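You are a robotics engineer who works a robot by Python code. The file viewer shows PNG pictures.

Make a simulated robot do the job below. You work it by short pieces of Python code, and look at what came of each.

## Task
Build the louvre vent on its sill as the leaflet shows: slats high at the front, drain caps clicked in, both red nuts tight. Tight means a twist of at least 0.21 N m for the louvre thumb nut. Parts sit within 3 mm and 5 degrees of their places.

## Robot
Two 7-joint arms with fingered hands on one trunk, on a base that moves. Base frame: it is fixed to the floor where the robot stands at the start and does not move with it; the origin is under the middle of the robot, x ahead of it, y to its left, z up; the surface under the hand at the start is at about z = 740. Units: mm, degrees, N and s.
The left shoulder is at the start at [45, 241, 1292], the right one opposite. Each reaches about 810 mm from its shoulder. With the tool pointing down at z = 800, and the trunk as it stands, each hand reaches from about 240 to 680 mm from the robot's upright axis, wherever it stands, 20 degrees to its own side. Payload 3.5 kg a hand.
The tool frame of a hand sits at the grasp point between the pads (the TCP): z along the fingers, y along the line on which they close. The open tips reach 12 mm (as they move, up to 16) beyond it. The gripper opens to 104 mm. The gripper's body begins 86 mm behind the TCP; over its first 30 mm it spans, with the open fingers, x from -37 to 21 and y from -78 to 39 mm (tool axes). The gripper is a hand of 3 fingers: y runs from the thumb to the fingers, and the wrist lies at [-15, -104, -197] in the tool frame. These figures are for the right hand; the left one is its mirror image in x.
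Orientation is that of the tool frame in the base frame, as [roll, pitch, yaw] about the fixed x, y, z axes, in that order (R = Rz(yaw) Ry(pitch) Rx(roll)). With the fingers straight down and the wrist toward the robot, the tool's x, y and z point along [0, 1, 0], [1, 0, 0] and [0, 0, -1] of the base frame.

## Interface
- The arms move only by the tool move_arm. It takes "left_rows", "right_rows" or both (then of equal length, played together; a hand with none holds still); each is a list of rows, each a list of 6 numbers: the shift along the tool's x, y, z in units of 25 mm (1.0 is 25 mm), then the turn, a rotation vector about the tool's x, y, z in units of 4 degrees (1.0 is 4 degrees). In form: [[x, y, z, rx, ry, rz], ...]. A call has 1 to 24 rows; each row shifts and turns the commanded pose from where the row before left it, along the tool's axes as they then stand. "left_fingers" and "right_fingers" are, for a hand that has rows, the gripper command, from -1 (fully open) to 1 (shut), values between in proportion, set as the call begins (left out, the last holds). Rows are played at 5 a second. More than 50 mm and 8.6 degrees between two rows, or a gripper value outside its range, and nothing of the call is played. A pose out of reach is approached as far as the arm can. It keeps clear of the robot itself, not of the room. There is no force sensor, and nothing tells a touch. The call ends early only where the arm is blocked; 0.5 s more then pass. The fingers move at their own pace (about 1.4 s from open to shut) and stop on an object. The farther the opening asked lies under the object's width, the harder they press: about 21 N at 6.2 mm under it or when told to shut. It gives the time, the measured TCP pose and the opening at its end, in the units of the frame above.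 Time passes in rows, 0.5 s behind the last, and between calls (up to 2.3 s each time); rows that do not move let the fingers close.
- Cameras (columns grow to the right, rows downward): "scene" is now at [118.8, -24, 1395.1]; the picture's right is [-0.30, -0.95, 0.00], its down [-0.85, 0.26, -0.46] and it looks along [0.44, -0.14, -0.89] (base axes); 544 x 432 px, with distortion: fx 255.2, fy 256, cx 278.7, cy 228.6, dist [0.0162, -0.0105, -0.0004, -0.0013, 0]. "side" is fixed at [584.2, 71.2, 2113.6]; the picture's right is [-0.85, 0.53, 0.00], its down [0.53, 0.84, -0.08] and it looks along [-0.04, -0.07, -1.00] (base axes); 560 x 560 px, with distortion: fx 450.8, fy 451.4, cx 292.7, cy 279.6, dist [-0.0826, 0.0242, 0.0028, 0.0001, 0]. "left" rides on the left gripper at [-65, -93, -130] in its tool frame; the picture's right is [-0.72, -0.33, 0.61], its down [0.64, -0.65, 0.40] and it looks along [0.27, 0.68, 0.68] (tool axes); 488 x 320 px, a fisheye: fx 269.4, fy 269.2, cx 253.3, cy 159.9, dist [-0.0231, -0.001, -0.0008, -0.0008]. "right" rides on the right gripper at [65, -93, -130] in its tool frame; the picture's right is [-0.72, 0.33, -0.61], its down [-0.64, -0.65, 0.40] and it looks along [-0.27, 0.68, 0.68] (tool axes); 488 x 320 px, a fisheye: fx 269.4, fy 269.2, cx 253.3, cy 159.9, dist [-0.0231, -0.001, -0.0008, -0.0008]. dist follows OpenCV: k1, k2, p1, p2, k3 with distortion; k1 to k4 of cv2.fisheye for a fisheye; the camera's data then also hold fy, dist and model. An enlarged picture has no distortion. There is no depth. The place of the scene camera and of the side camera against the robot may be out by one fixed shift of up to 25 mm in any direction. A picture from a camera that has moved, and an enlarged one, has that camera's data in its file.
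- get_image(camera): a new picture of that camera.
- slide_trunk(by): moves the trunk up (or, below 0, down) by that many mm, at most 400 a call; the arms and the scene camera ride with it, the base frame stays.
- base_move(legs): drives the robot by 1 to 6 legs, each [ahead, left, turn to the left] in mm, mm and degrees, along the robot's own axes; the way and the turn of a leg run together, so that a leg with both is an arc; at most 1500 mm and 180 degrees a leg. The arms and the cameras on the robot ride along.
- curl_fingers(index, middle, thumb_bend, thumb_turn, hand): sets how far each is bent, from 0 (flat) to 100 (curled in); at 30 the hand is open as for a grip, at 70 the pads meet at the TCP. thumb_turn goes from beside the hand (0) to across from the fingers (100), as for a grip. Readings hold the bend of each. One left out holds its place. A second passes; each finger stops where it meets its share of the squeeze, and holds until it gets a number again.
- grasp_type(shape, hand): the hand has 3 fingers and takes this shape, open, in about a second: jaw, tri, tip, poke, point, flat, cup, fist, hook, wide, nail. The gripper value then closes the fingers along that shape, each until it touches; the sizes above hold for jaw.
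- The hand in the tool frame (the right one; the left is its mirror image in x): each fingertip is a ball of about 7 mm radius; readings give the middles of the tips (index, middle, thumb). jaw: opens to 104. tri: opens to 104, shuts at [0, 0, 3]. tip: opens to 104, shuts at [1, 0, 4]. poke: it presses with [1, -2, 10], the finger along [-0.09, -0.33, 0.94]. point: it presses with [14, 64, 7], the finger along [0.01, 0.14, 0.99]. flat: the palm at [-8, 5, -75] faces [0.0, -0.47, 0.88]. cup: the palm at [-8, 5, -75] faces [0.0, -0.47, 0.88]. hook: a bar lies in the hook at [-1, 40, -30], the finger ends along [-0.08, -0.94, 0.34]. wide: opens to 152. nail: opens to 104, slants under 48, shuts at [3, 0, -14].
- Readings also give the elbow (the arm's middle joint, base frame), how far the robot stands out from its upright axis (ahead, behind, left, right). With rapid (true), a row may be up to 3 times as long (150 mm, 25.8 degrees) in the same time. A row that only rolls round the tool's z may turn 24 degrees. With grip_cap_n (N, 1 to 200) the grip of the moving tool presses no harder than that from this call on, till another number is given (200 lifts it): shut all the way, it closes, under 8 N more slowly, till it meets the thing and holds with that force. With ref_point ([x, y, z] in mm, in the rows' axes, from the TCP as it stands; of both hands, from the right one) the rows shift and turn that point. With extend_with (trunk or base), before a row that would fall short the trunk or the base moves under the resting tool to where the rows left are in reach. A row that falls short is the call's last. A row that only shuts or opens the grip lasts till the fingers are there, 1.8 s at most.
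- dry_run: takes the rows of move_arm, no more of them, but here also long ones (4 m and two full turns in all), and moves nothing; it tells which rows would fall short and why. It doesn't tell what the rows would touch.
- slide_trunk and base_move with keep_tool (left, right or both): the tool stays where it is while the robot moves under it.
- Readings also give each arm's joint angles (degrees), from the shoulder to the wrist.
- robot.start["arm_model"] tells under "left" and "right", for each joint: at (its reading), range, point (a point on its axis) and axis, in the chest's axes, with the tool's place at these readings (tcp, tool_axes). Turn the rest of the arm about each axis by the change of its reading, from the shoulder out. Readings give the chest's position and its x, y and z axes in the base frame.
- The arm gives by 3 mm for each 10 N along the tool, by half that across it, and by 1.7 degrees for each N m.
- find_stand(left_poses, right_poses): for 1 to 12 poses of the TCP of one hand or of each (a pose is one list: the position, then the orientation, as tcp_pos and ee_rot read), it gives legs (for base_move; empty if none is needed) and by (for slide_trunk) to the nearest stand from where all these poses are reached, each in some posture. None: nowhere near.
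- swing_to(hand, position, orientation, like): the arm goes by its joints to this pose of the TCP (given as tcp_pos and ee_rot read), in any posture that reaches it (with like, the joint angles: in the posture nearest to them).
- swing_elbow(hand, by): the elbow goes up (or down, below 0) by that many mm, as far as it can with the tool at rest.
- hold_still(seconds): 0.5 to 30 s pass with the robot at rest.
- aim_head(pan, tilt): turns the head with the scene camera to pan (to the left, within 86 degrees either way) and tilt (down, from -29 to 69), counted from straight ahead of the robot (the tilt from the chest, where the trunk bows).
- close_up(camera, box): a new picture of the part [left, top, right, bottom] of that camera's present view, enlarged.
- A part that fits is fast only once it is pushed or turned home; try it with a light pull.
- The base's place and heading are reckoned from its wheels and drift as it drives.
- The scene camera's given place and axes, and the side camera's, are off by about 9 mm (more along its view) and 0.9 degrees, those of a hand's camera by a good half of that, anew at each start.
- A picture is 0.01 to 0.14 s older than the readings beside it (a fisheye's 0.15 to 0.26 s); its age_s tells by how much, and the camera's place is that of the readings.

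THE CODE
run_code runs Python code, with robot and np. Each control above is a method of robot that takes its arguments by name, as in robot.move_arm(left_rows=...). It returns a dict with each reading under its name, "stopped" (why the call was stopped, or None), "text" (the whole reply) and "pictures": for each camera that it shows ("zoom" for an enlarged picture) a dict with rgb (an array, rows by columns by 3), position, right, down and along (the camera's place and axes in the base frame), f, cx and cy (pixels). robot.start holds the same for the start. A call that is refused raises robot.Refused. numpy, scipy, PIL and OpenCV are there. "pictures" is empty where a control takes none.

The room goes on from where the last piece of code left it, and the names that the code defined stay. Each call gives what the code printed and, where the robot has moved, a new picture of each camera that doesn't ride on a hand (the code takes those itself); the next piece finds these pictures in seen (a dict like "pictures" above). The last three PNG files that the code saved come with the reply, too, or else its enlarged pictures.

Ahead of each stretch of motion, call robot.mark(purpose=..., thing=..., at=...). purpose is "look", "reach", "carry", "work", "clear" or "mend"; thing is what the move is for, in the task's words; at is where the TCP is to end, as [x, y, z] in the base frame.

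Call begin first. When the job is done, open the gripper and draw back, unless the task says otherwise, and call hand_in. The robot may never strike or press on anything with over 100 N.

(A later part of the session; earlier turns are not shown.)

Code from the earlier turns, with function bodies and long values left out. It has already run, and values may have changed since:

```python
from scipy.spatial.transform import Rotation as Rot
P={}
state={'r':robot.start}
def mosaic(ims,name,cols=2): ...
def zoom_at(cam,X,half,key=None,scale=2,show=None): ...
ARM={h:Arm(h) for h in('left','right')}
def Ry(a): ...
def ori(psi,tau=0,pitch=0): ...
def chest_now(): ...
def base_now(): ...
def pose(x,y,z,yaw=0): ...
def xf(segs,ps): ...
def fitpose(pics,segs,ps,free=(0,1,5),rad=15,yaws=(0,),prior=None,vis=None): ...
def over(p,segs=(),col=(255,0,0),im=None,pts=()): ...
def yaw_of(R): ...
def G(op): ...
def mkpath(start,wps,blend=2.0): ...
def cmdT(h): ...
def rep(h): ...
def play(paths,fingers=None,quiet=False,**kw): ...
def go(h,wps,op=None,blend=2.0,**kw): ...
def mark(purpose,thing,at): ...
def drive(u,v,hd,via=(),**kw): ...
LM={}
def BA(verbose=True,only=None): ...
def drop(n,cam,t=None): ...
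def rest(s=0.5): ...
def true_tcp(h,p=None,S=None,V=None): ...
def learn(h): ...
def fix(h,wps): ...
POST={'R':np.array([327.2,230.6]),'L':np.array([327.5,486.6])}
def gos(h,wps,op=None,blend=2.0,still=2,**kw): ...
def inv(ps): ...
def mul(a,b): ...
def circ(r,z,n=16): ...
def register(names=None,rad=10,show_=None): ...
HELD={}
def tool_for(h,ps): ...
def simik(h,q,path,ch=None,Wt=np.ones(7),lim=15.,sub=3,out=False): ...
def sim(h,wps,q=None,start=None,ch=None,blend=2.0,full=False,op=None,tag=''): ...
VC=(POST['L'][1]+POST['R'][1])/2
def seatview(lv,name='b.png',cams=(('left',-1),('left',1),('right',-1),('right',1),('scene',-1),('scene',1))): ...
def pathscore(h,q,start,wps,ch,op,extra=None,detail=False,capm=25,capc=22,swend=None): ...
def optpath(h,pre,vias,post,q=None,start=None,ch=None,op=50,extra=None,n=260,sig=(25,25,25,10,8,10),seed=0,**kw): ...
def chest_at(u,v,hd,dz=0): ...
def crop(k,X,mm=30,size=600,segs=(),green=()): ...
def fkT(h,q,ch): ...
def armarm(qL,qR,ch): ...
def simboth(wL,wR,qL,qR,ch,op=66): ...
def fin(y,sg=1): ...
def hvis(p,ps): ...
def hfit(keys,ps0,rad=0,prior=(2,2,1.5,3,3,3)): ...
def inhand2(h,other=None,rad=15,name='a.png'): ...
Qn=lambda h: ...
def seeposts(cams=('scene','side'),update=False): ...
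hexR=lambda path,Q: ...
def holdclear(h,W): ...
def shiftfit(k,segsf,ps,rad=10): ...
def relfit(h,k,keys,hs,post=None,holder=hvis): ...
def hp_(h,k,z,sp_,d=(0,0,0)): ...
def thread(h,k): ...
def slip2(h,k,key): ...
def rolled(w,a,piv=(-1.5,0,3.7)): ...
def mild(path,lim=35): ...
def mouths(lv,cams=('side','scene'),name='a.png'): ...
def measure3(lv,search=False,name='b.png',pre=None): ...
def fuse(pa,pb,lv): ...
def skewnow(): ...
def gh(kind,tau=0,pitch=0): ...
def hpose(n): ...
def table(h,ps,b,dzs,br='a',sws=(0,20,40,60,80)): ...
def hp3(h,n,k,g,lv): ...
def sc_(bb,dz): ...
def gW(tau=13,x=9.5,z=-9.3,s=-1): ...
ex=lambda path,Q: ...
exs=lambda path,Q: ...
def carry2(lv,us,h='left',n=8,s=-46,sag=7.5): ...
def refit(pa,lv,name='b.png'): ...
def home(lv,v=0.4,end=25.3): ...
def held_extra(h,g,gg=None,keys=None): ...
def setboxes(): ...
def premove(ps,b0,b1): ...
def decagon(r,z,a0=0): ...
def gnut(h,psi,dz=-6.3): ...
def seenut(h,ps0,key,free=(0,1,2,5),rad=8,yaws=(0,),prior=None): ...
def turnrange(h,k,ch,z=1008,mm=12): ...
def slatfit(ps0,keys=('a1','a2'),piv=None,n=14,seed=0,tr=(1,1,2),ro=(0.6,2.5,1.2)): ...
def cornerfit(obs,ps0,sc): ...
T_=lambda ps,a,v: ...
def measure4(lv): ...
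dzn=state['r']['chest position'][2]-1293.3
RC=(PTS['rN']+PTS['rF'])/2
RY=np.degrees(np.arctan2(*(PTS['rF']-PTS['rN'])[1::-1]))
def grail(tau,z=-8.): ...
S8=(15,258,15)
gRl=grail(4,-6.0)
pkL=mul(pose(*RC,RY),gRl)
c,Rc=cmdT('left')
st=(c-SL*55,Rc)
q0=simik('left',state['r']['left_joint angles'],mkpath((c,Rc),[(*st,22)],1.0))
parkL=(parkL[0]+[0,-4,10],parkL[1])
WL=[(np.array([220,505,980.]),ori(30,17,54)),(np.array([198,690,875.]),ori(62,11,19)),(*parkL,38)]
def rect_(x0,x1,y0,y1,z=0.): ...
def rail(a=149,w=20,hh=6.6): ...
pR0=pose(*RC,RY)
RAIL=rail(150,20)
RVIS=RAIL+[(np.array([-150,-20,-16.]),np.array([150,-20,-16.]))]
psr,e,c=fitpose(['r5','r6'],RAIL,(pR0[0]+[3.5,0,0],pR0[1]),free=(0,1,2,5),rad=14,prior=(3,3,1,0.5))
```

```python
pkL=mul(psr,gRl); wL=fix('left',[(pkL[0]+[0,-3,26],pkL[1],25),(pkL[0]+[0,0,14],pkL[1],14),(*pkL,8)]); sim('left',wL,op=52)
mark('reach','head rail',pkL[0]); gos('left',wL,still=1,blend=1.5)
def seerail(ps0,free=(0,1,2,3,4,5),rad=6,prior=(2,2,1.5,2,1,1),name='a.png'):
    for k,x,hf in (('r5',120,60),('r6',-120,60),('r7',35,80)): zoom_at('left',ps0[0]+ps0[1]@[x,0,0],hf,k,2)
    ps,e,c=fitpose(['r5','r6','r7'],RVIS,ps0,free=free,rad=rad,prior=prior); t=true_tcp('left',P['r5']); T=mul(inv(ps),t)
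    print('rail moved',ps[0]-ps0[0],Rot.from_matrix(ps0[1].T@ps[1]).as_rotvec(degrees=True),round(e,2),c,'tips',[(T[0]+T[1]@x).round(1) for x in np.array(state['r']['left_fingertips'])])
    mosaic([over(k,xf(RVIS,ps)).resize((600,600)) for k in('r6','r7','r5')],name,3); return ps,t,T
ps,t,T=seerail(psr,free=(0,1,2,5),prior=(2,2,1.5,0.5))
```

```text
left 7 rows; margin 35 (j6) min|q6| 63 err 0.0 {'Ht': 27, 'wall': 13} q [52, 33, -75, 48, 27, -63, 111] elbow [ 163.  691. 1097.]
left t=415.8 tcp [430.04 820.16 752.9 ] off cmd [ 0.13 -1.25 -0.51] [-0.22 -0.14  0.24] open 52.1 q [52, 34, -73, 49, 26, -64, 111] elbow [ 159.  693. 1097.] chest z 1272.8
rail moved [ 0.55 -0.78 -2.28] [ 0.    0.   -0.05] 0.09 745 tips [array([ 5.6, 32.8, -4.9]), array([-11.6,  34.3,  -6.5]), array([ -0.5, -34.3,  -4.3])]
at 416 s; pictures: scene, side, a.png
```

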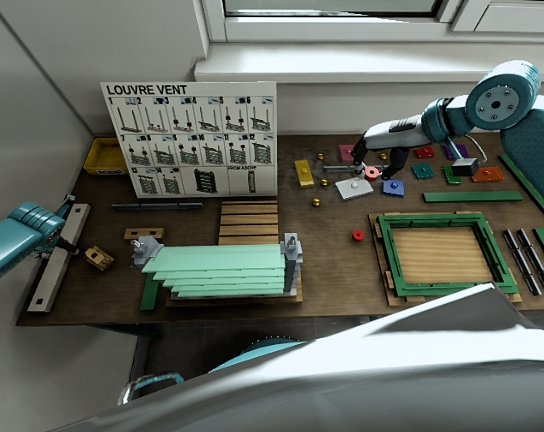

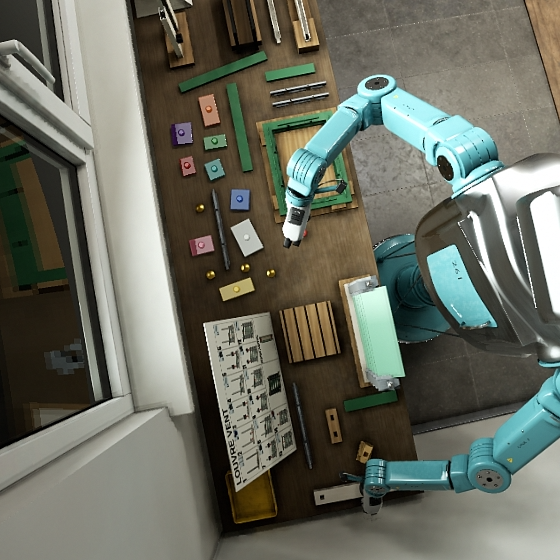

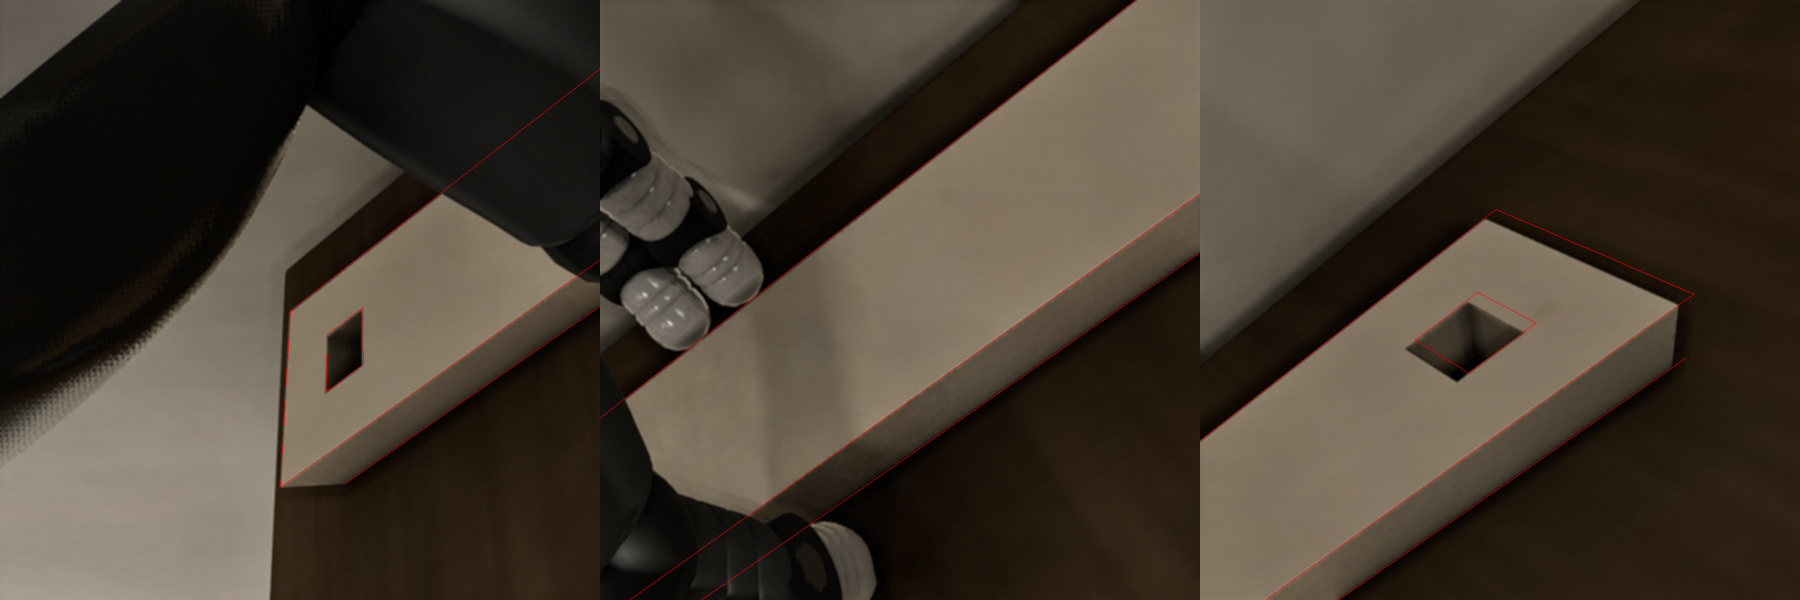

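```python
ps,t,T=seerail((psr[0]+[-0.8,-0.8,-1.0],Ry(0.3)@psr[1]),rad=14,prior=(2,2,1.5,1,1,0.5))
```

```text
rail moved [-0.46  0.69 -2.3 ] [ 0.54 -0.3  -0.05] 0.08 762 tips [array([ 7.4, 32.2, -4.2]), array([-9.7, 33.7, -5.8]), array([  1.3, -35. ,  -3. ])]
at 416 s; pictures: a.png
```

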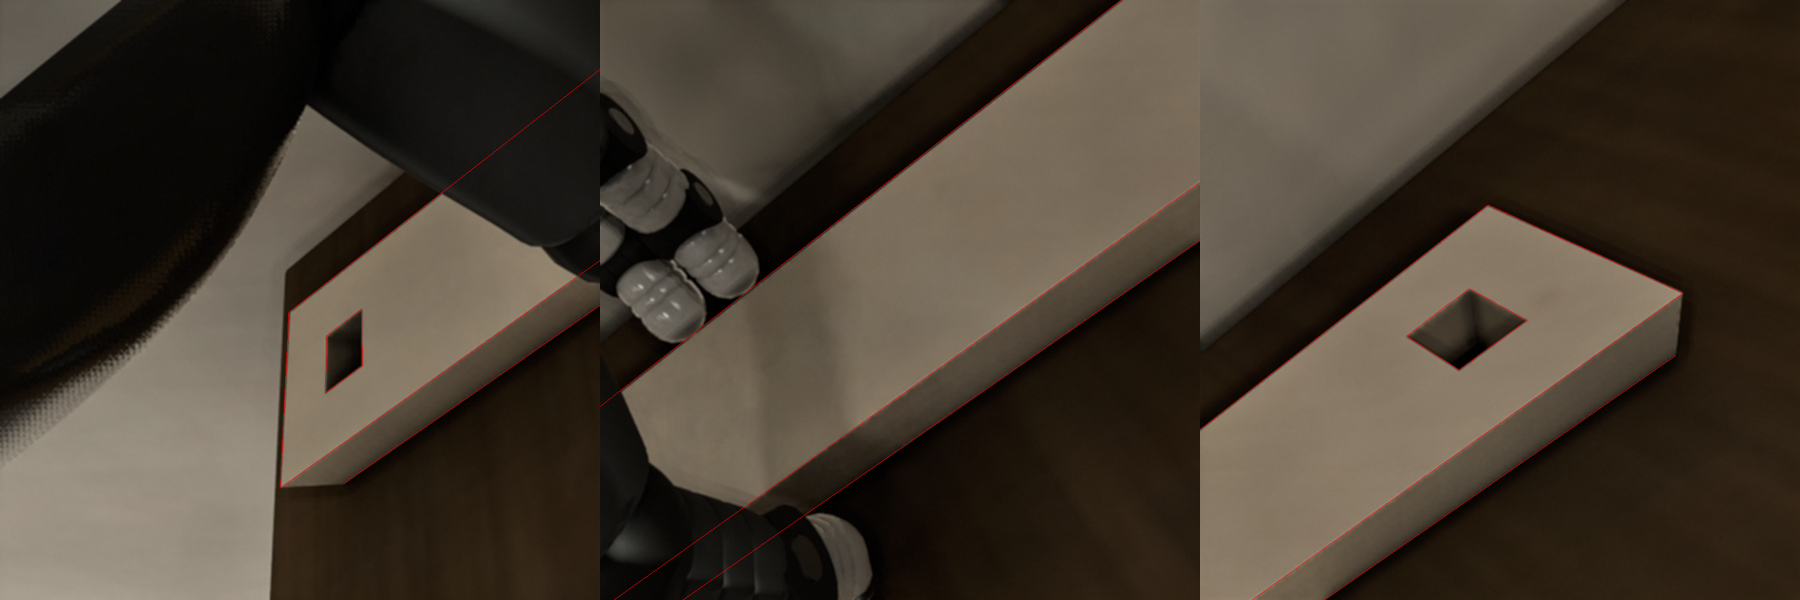

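```python
c=cmdT('left'); c2=(c[0]+[-0.7,0.6,-2.2],c[1])
play({'left':[c2]*6},{'left':1.0},grip_cap_n=12)
ps1,t,T=seerail(ps,rad=10,prior=(2,2,1.5,2,1,1.5)); HELD['left']=mul(inv(t),ps1)
```

```text
left t=417.5 tcp [429.62 821.28 752.3 ] off cmd [ 0.41 -0.72  1.09] [-0.12 -0.14  0.15] open 34.2 q [52, 34, -73, 49, 26, -64, 111] elbow [ 158.  694. 1094.] chest z 1272.8
rail moved [-0.85 -1.39  2.68] [-0.06  0.04  0.13] 0.07 787 tips [array([ 7.8, 25.1, -6.5]), array([-9.4, 24.8, -8.3]), array([  1.3, -25.2,  -5.7])]
at 417 s; pictures: scene, side, a.png
```

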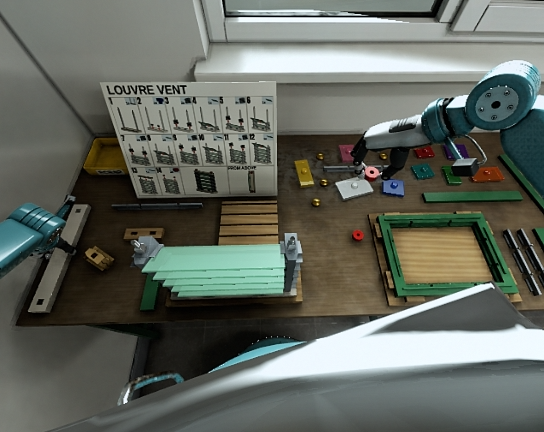

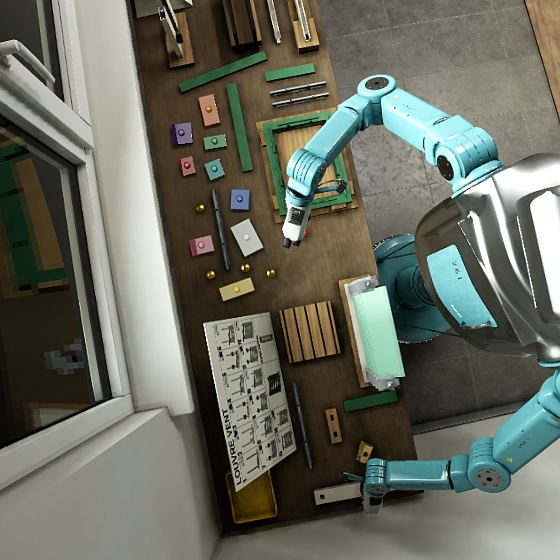

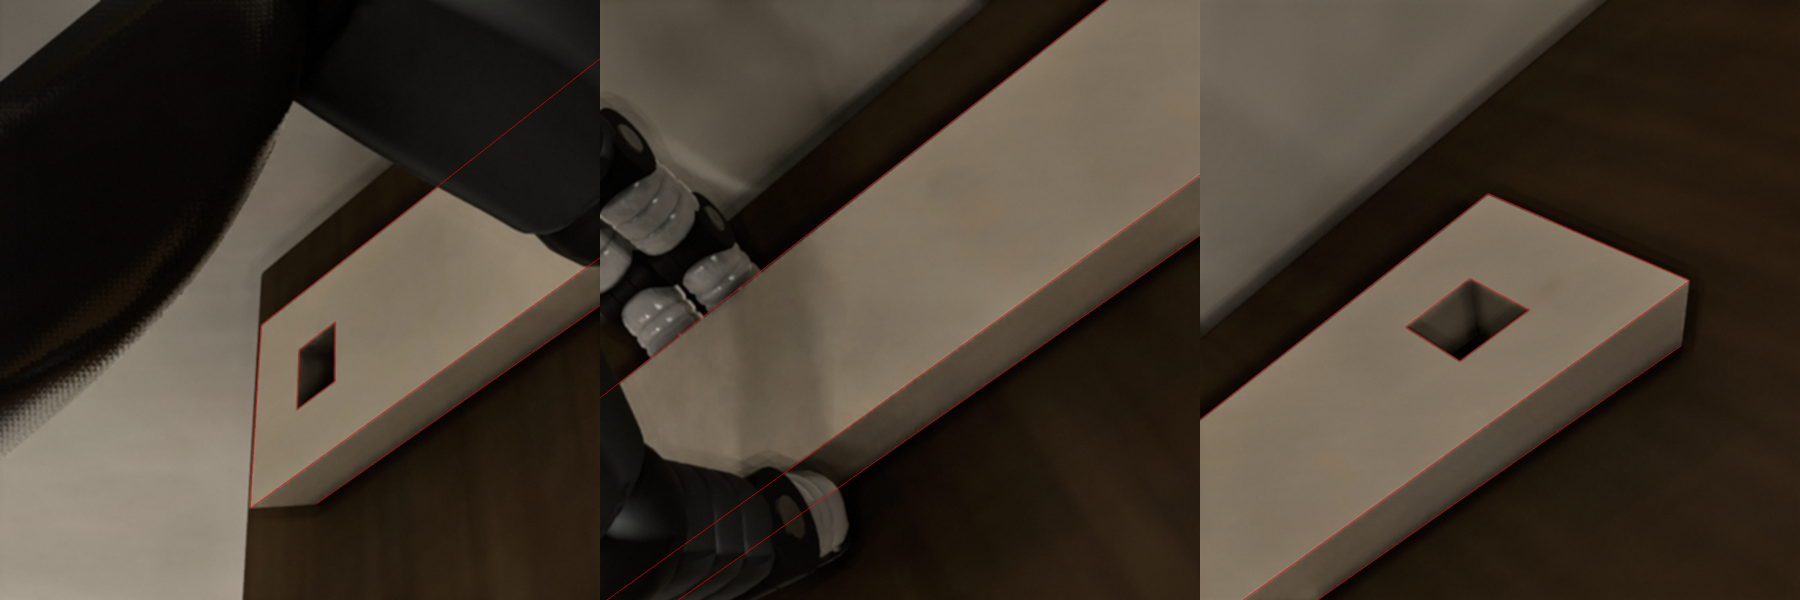

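```python
mark('carry','head rail',(327,VC,992))
gos('left',[(c2[0]+[0,-1,14],c2[1],8),(c2[0]+[0,-10,62],c2[1],22)],still=2,blend=1.5)
ps2,t,T=seerail(mul(true_tcp('left'),HELD['left']),rad=12,prior=(2,2,1.5,2,3,1.5)); HELD['left']=mul(inv(t),ps2); print(Rot.from_matrix(ps2[1]).as_rotvec(degrees=True))
S9=(-150,250,20); b=base_now(); ch=chest_now(); qL=np.array(state['r']['left_joint angles']); cL=cmdT('left'); qR=np.array(state['r']['right_joint angles'])
gg=np.array([(x,y,z) for x in np.linspace(-150,150,11) for y in(-20,20) for z in(-16,0)]); exr=held_extra('left',inv(HELD['left']),gg,('louvre','leaf','bin','wall','stack'))
A=tool_for('left',pose(405,425,1062,-82))
WL,qe=optpath('left',[],[(432,720,905,78,4,0),(440,570,1030,40,4,0)],[(*A,28)],q=qL,start=cL,ch=ch,op=36,extra=lambda p,Q:min(exr(p,Q)-14,22-4*max(0,mild(p,10))),n=200,sig=(12,12,12,6,2,2))
o=[]; q=qe
for a in np.linspace(0,1,7)[1:]:
    ch_=chest_at(*(b+(np.array(S9)-b)*a),dzn); q=simik('left',q,[A],ch_); o.append((round(np.minimum(q-ARM['left'].rng[:,0],ARM['left'].rng[:,1]-q).min()),round(q[5]),round(armarm(q,qR,ch_))))
print(o); sim('left',[tool_for('left',pose(327,VC,1045,-90)),tool_for('left',pose(327,VC,995.4,-90))],q=q,ch=ch_,op=36); print(fkT('right',qR,ch_)[0],[turnrange(*x,ch_) for x in (('right','R'),('right','L'),('left','L'))])
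```

```text
left t=419.1 tcp [429.38 809.66 813.6 ] off cmd [ 0.17 -2.35  0.39] [ 0.08 -0.14  0.06] open 33.3 q [55, 42, -73, 67, 28, -76, 113] elbow [ 147.  727. 1121.] chest z 1272.5
rail moved [-0.62  0.51 -1.19] [-0.58 -0.91  0.68] 0.08 764 tips [array([ 7. , 24.5, -6.7]), array([-9.1, 25.2, -7.3]), array([  1.1, -24.9,  -5.3])]
[ 0.07 -0.94 -0.56]
left score 9.2 {'m': 15, 'q6': 76, 'post': 116, 'torso': 145, 'wall': 66, 'hand': 33, 'err': 0, 'rows': 15, 'jump': 10, 'extra': 22} vias [[419, 673, 904, 60, 3, -7], [413, 575, 971, 46, 2, -11]] q [76, 31, -74, 129, 44, -97, 81] 199
[(21, -94, 281), (25, -90, 266), (28, -87, 252), (32, -83, 240), (35, -80, 230), (32, -76, 222)]
 left 6 rows; margin 32 (j2) min|q6| 76 err 0.0 {'louvre': -10} q [74, 11, -81, 96, 39, -77, 65] elbow [  73.  618. 1168.]
[324.38  99.98 984.46] [(-20, 200), (0, 120), (-100, 60)]
at 419 s; pictures: scene, side, a.png
```

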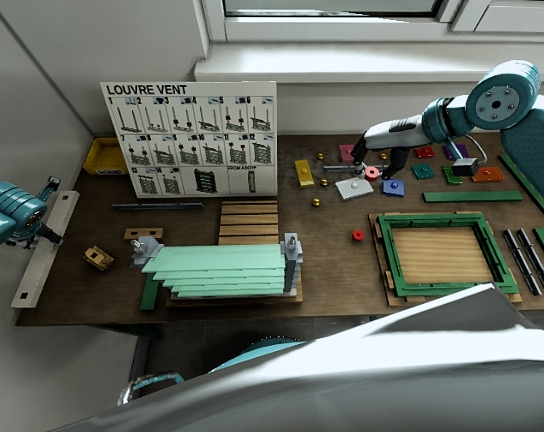

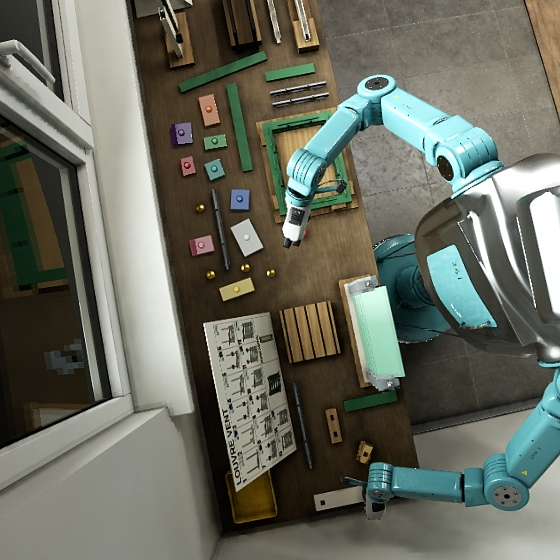

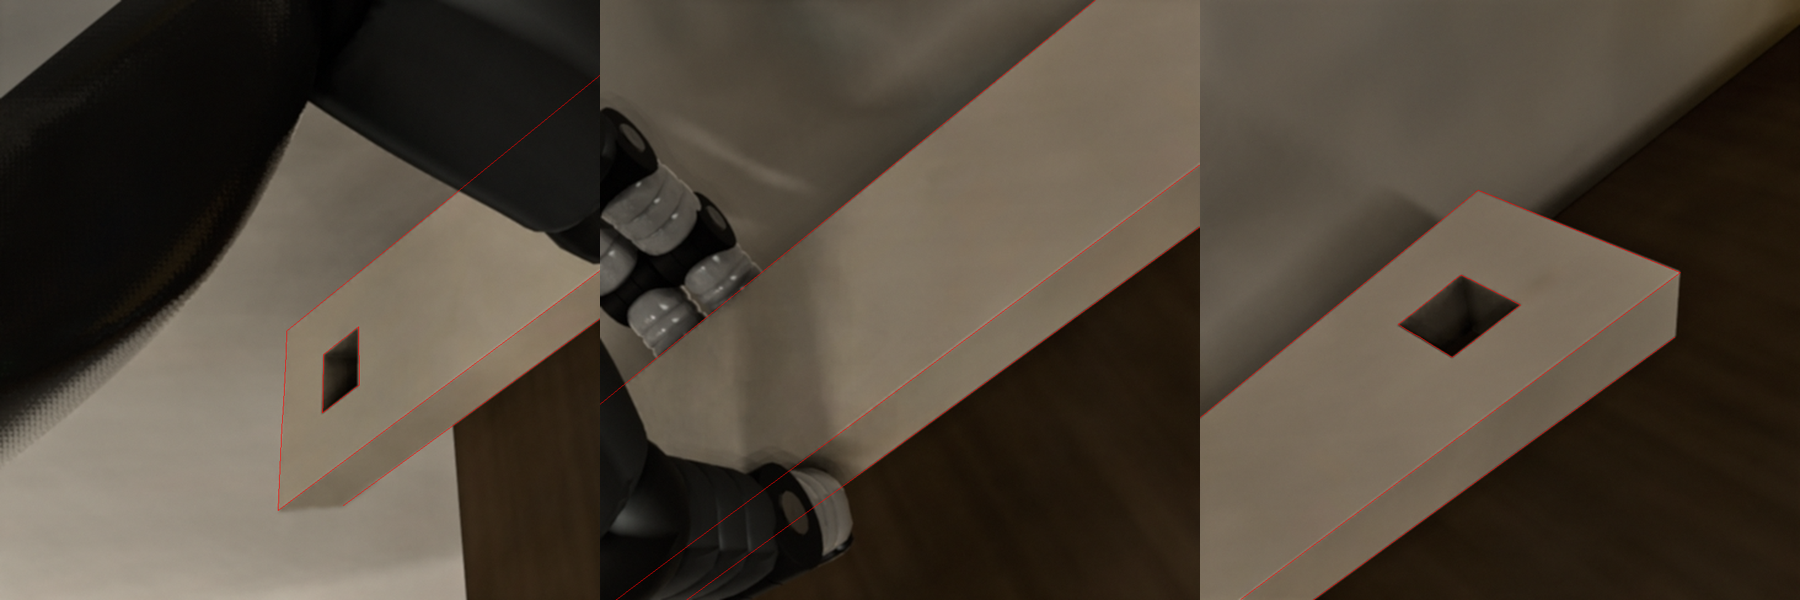

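```python
A=tool_for('left',pose(425,415,1058,-82))
WL=[(np.array([430,690,895.]),ori(68,4,0)),(np.array([440,555,1000.]),ori(42,4,0)),(*A,28)]
s,d,qe=pathscore('left',qL,cL,WL,ch,36,exr,True); print(s,d,qe.round())
if d['m']>=14 and d['extra']>=25:
    path=mkpath(cL,[(*w[:2],34) for w in WL],2.5); play({'left':path})
    ps2,t,T=seerail(mul(true_tcp('left'),HELD['left']),rad=14,prior=(2,2,1.5,2,3,1.5)); HELD['left']=mul(inv(t),ps2)
    if abs(Rot.from_matrix(ps2[1]).as_euler('xyz',degrees=True)[1])<5:
        drive(*S9,keep_tool='left'); rest(0.5)
        for h in ARM: rep(h)
```

```text
8.65966673658091 {'m': 16, 'q6': 76, 'post': 95, 'torso': 157, 'wall': 75, 'hand': 40, 'err': 0, 'rows': 15, 'jump': 10, 'extra': 55} [ 77.  28. -75. 123.  43. -95.  79.]
left t=423.1 tcp [ 425.77  412.68 1055.  ] off cmd [-1.37 -1.12 -0.35] [-0.13 -0.23 -0.01] open 32.6 q [77, 28, -75, 124, 43, -95, 80] elbow [ 231.  686. 1189.] chest z 1271.2
rail moved [-0.53 -0.09 -0.54] [-0.64 -0.3  -0.84] 0.06 767 tips [array([ 7.5, 25.2, -6.5]), array([-9.6, 25.4, -7. ]), array([  1.3, -24.7,  -5.6])]
legs [[-162.0, 43.8, 5.3]] stopped None base [-146.07  248.21   20.43] stand 9
left t=427.8 tcp [ 427.4   413.73 1055.6 ] off cmd [-0.16  0.15 -0.3 ] [-0.01  0.1  -0.01] open 33.1 q [83, 4, -75, 69, 47, -73, 52] elbow [  99.  588. 1216.] chest z 1273.1
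right t=427.8 tcp [326.5 102.9 984.8] off cmd [ 0.09  0.04 -0.1 ] [0. 0. 0.] open 18.7 q [6, 54, 2, 123, 71, -75, -16] elbow [ 100. -177. 1096.] chest z 1273.1
at 428 s; pictures: scene, side, a.png
```

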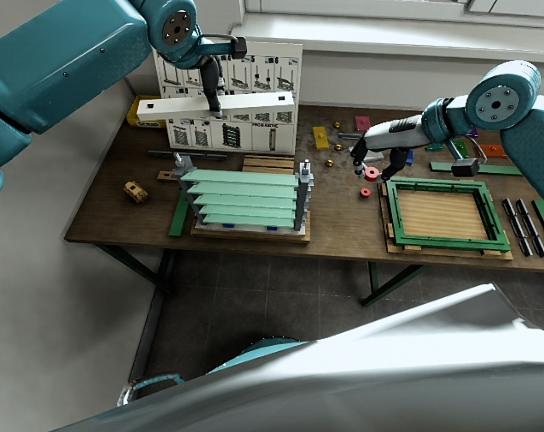

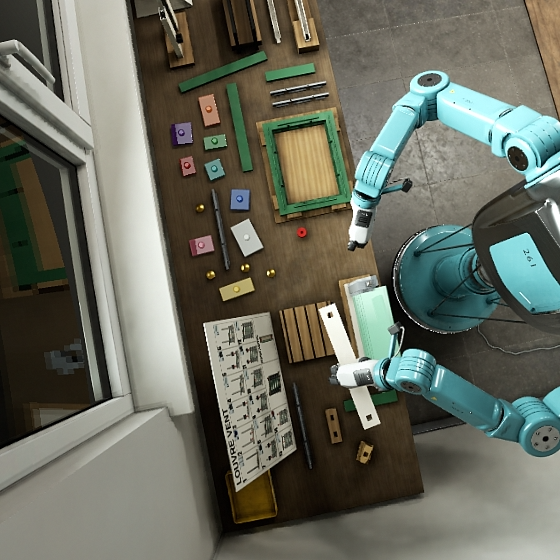

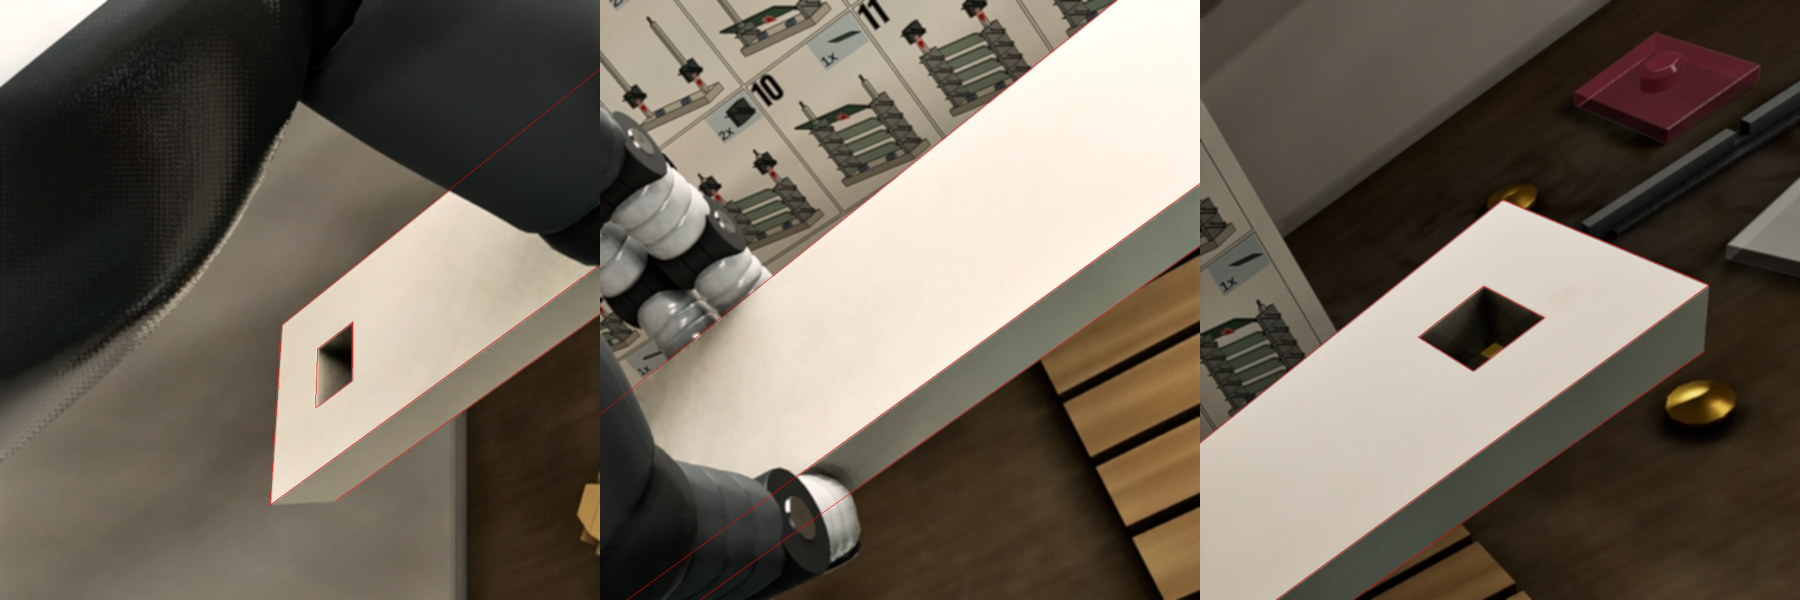

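```python
LM.pop('rN',None); LM.pop('rF',None)
register(['sgNL','sgNR','Ht','bNR','bFR'],rad=8,show_='c.png')
STUD={}; ims=[]
for k in POST:
    ks=[]
    for cam in ('side','scene'):
        key='p'+cam+k; zoom_at(cam,(*POST[k],1000),47 if cam=='side' else 46,key,2); ks.append(key)
    for kk in ks:
        ps,e,c=fitpose([kk],circ(3.3,0),pose(*POST[k],1012),free=(0,1),rad=8); print(k,kk,'stud',ps[0][:2]-POST[k],round(e,2),c)
    ps,e,c=fitpose(ks,circ(3.3,0),pose(*POST[k],1012),free=(0,1,2),rad=8); print(k,'both',ps[0]-[*POST[k],1012],round(e,2),c); STUD[k]=ps[0]
    ims+=[crop(kk,ps[0]-[0,0,12],26,450,segs=xf(circ(3.3,0),ps)) for kk in ks]
mosaic(ims,'b.png',4)
def railfix(ps0,name='a.png',rad=12):
    ks=[]
    for cam in ('side','scene'):
        for x in (128,-128):
            key=f'q{cam}{x}'; zoom_at(cam,ps0[0]+ps0[1]@[x,0,-8],47 if cam=='side' else 46,key,2); ks.append((key,x))
    ps,e,c=fitpose([k for k,x in ks],RVIS,ps0,free=(0,1,2,3,4,5),rad=rad,prior=(3,3,3,1.5,1,1)); print('side+scene',ps[0]-ps0[0],Rot.from_matrix(ps0[1].T@ps[1]).as_rotvec(degrees=True),round(e,2),c)
    for k,x in (('R',128),('L',-128)): print('  hole',k,(ps[0]+ps[1]@[x,0,-16]-STUD[k]).round(2))
    mosaic([crop(k,ps[0]+ps[1]@[x,0,-12],40,600,segs=xf(RVIS,ps),green=sum([xf(circ(3.3,0),pose(*STUD[j])) for j in STUD],[])) for k,x in ks],name,2); return ps
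ps2,t,T=seerail(mul(true_tcp('left'),HELD['left']),rad=10,prior=(2,2,1.5,2,3,1.5)); HELD['left']=mul(inv(t),ps2)
pw=railfix(ps2)
```

```text
scene {'sgNL': ([1.5, 1.1], np.float64(17.7), 'ok'), 'sgNR': ([1.1, 1.0], np.float64(14.9), 'ok'), 'Ht': ([1.6, 0.3], np.float64(14.2), 'ok')}
scene {'bNR': ([1.4, -0.0], np.float64(19.7), 'ok'), 'bFR': ([-2.5, 0.3], np.float64(9.0), 'ok')}
stand 9 [0.42 0.81 0.48]
('scene', 427.8) [ 0.    0.    0.2  -0.03 -0.06  0.  ]
rms 1.06 [('bFR', ('scene', 427.8), 1.9), ('bNR', ('scene', 427.8), 1.4)]
base [-147.18  245.54   20.64]
Traceback (most recent call last):
  File "code262", line 9, in <module>
    ps,e,c=fitpose([kk],circ(3.3,0),pose(*POST[k],1012),free=(0,1),rad=8); print(k,kk,'stud',ps[0][:2]-POST[k],round(e,2),c)
           ~~~~~~~^^^^^^^^^^^^^^^^^^^^^^^^^^^^^^^^^^^^^^^^^^^^^^^^^^^^^^^
  File "code16", line 89, in fitpose
    x=least_squares(res,x,loss='soft_l1' if it==0 else 'cauchy',f_scale=1.0 if it<2 else 0.6).x
      ~~~~~~~~~~~~~^^^^^^^^^^^^^^^^^^^^^^^^^^^^^^^^^^^^^^^^^^^^^^^^^^^^^^^^^^^^^^^^^^^^^^^^^^
  File "code22", line 4, in least_squares
    x=np.array(x0,float); r=fun(x)
                            ~~~^^^
  File "code16", line 88, in res
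    return np.concatenate(o)
           ~~~~~~~~~~~~~~^^^
ValueError: need at least one array to concatenate
at 428 s; pictures: c.png
```

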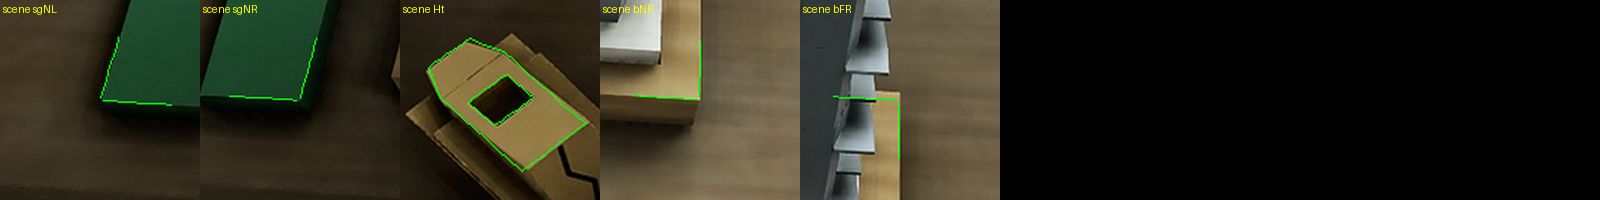

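```python
drop('bFR','scene'); BA(only=[('scene',state['r']['time_s'])]); print(base_now())
ims=[]
for k in POST:
    for cam in ('side','scene'):
        key='p'+cam+k; zoom_at(cam,(*POST[k],1000),47 if cam=='side' else 46,key,2)
        ims.append(crop(key,np.r_[POST[k],1003],20,600,segs=xf(circ(3.3,0)+rect_(-6,6,-6,6,-22),pose(*POST[k],1012))+[(np.r_[POST[k],1012]-d,np.r_[POST[k],1012]+d) for d in (np.array([1.,0,0]),np.array([0,1.,0]))]))
mosaic(ims,'b.png',2)
```

```text
stand 9 [0.03 1.53 0.36]
('scene', 427.8) [ 0.    0.    0.09  0.03 -0.04  0.  ]
rms 0.27 []
[-147.79  246.08   20.52]
at 428 s; pictures: b.png
```

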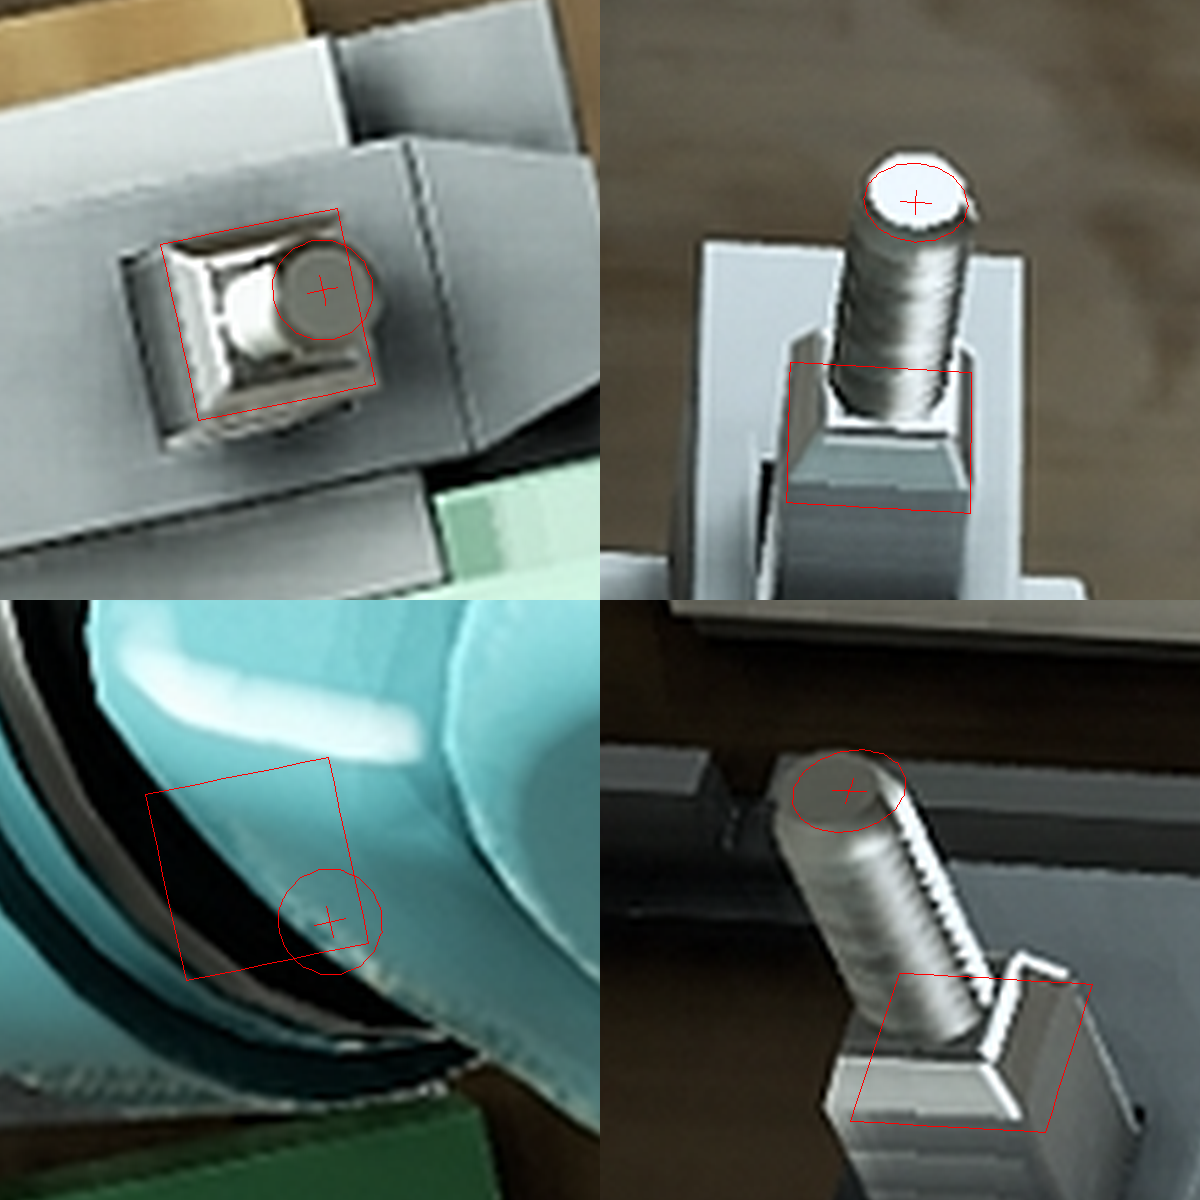

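```python
STUD={'R':np.array([326.2,230.9,1012]),'L':np.array([327.1,486.8,1012])}
def railfix(ps0,name='a.png',rad=12,cams=('side','scene')):
    ks=[]
    for cam in cams:
        for x in (128,-128):
            key=f'q{cam}{x}'; zoom_at(cam,ps0[0]+ps0[1]@[x,0,-8],47 if cam=='side' else 46,key,2); ks.append((key,x))
    ps,e,c=fitpose([k for k,x in ks],RVIS,ps0,free=(0,1,2,3,4,5),rad=rad,prior=(3,3,3,1.5,1,1)); print('side+scene',ps[0]-ps0[0],Rot.from_matrix(ps0[1].T@ps[1]).as_rotvec(degrees=True),round(e,2),c)
    for k,x in (('R',128),('L',-128)): print('  hole',k,(ps[0]+ps[1]@[x,0,-16]-STUD[k]).round(2))
    mosaic([crop(k,ps[0]+ps[1]@[x,0,-12],40,600,segs=xf(RVIS,ps),green=sum([xf(circ(3.3,0),pose(*STUD[j])) for j in STUD],[])) for k,x in ks],name,2); return ps
ps2,t,T=seerail(mul(true_tcp('left'),HELD['left']),rad=10,prior=(2,2,1.5,2,3,1.5)); HELD['left']=mul(inv(t),ps2)
pw=railfix(ps2); HR=mul(inv(cmdT('left')),pw)
MID=(STUD['R']+STUD['L'])/2; RYAW=np.degrees(np.arctan2(*(STUD['R']-STUD['L'])[1::-1])); print(MID,RYAW)
def rp_(zb,sp_,d=(0,0)): return (*mul(pose(MID[0]+d[0],MID[1]+d[1],zb+16,RYAW),inv(HR)),sp_)
if np.linalg.norm(pw[0]-ps2[0])<5:
    mark('carry','head rail',rp_(979.4,1)[0])
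    gos('left',[rp_(1034,26,(14,8)),rp_(1021,12)],still=2)
    ps2,t,T=seerail(mul(true_tcp('left'),HELD['left']),rad=10,prior=(2,2,1.5,2,3,1.5),name='b.png'); HELD['left']=mul(inv(t),ps2)
    pw=railfix(mul(cmdT('left'),HR),rad=8)
```

```text
rail moved [-0.88  0.02 -1.01] [ 0.5  -0.34  2.  ] 0.07 767 tips [array([ 8. , 23.9, -5.8]), array([-10.3,  25.9,  -7.4]), array([  1.4, -25. ,  -6.6])]
side+scene [ 0.6   0.35 -0.1 ] [-0.01 -0.02 -0.09] 0.11 734
  hole R [117.29  56.43  30.57]
  hole L [75.34 53.2  27.77]
[ 326.65  358.85 1012.  ] -90.20150835854271
left t=429.8 tcp [ 329.2   357.56 1034.7 ] off cmd [ 0.08  0.72 -1.01] [-0.22  0.28  0.02] open 33.0 q [78, 10, -78, 97, 43, -80, 62] elbow [  75.  619. 1190.] chest z 1272.9
rail moved [-0.1  -0.01 -0.51] [ 0.33 -0.17 -1.83] 0.07 771 tips [array([ 7.2, 24.7, -4.9]), array([-10.5,  25.5,  -7.4]), array([  0.1, -25.3,  -6. ])]
side+scene [-0.55  0.83 -0.49] [ 0.02 -0.46 -1.75] 0.12 787
  hole R [-4.45  0.73  9.54]
  hole L [3.36 0.67 7.48]
at 430 s; pictures: scene, side, b.png, a.png
```

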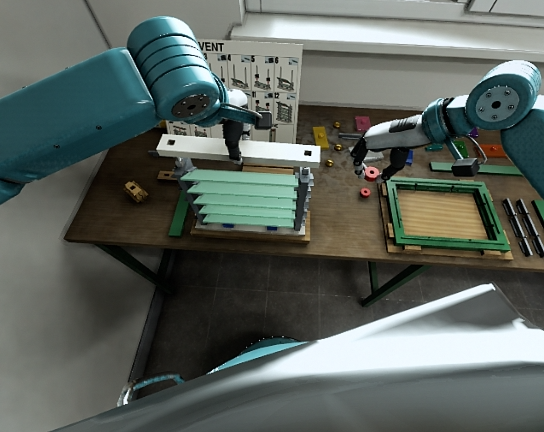

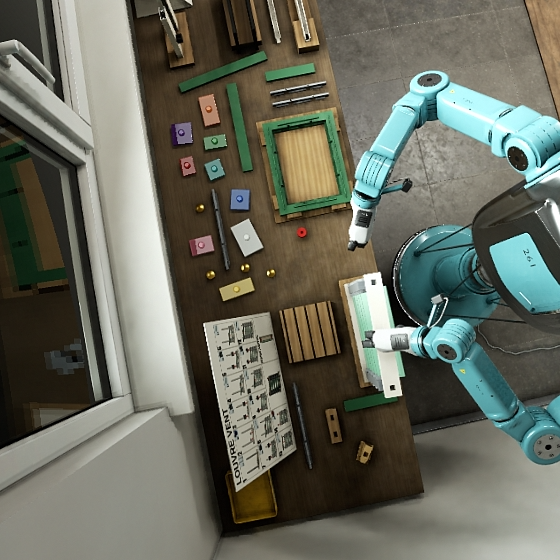

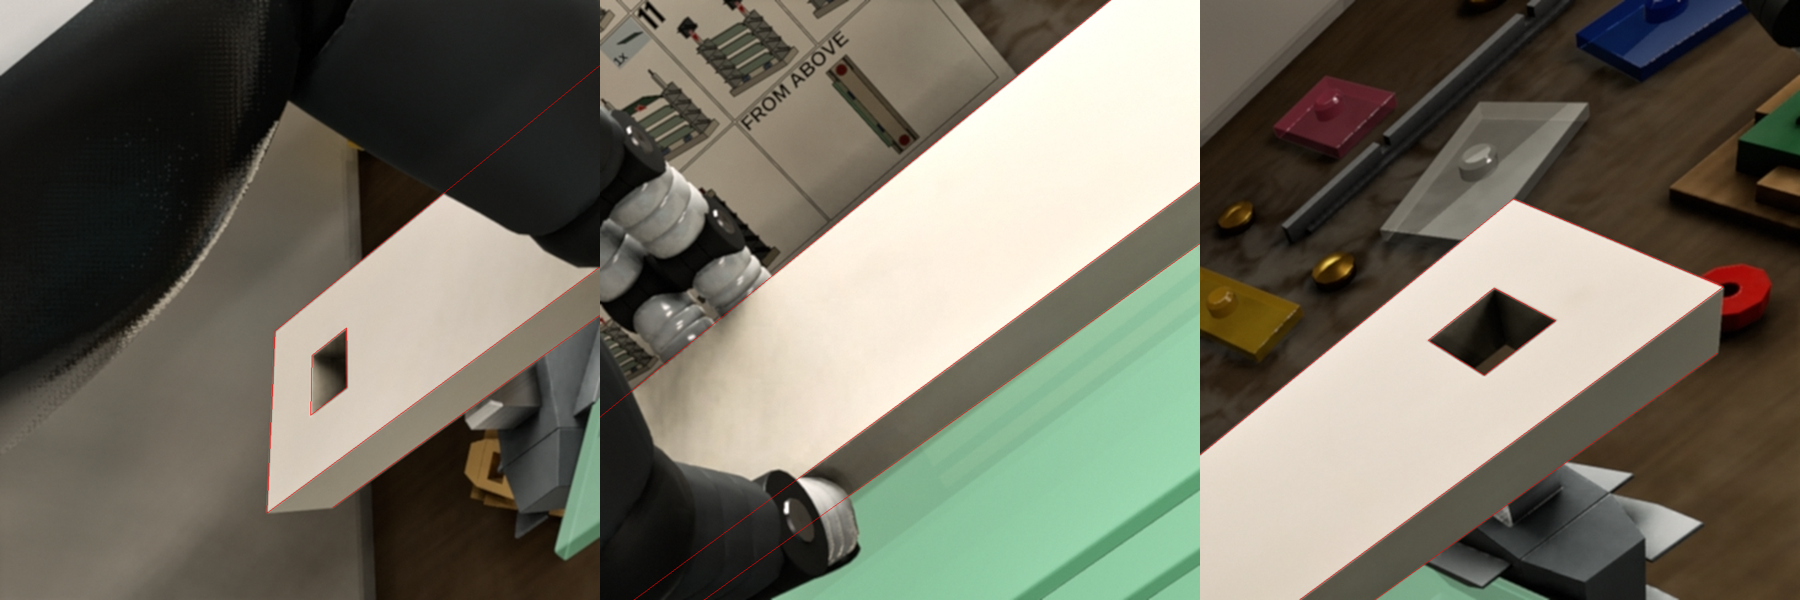

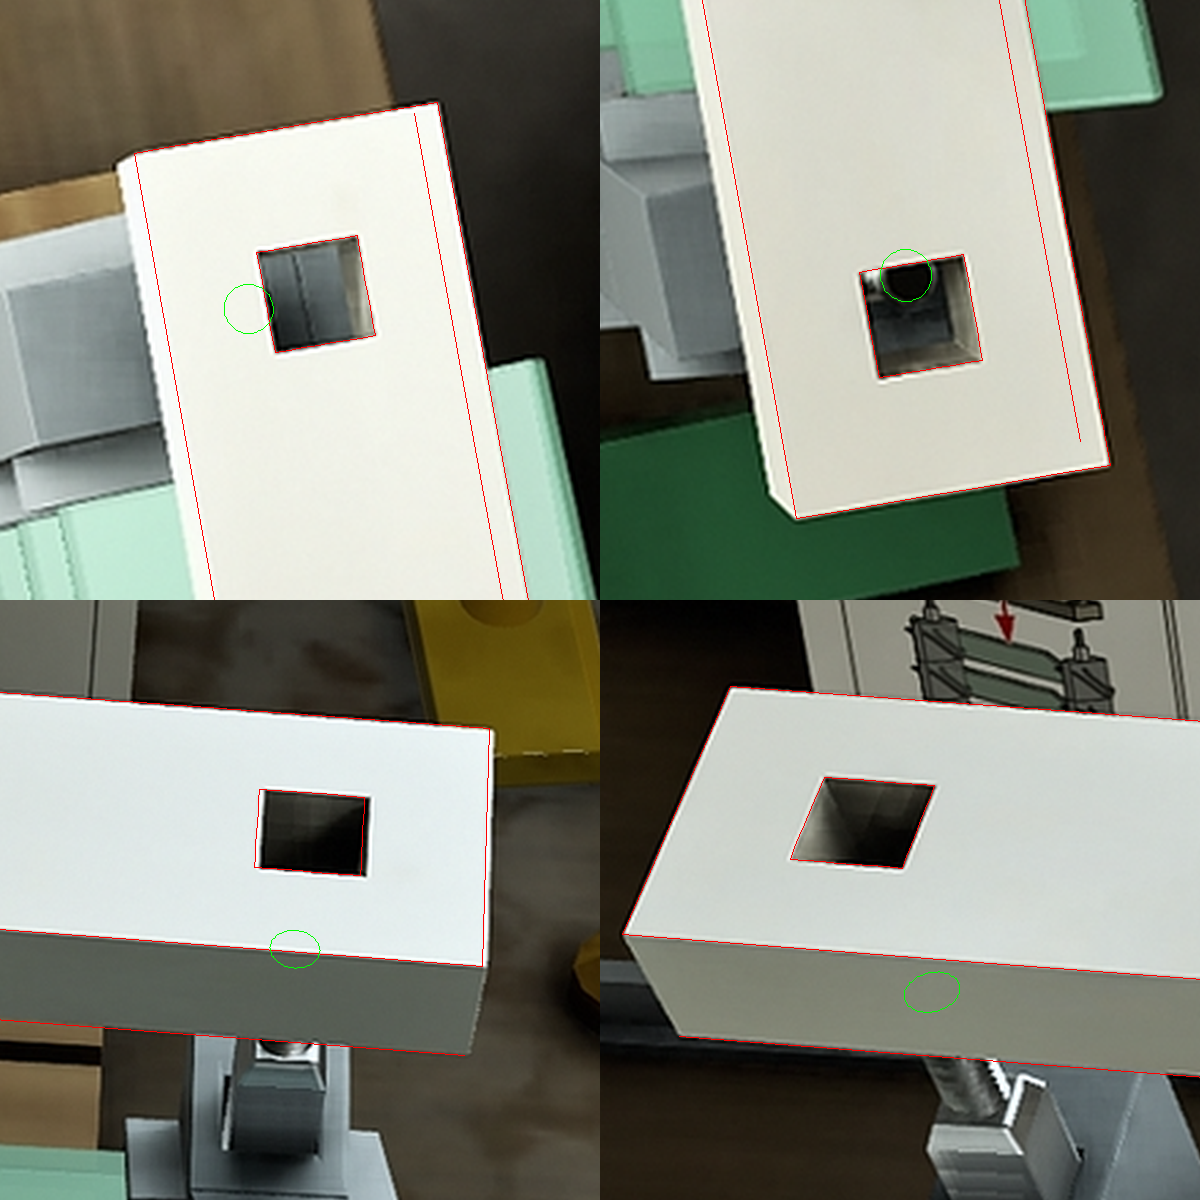

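```python
HR=mul(inv(cmdT('left')),pw)
gos('left',[rp_(1015,3)],still=2,blend=1.0)
pw=railfix(mul(cmdT('left'),HR),rad=8)
```

```text
left t=431.1 tcp [ 329.54  356.94 1028.9 ] off cmd [-0.21  0.83 -1.28] [-0.29  0.04 -0.12] open 33.0 q [77, 10, -78, 97, 42, -81, 63] elbow [  78.  614. 1183.] chest z 1272.9
side+scene [0.52 0.04 0.23] [ 0.2  -0.04 -0.28] 0.11 789
  hole R [-0.06 -0.02  3.33]
  hole L [1.2  0.07 3.14]
at 431 s; pictures: scene, side, a.png
```

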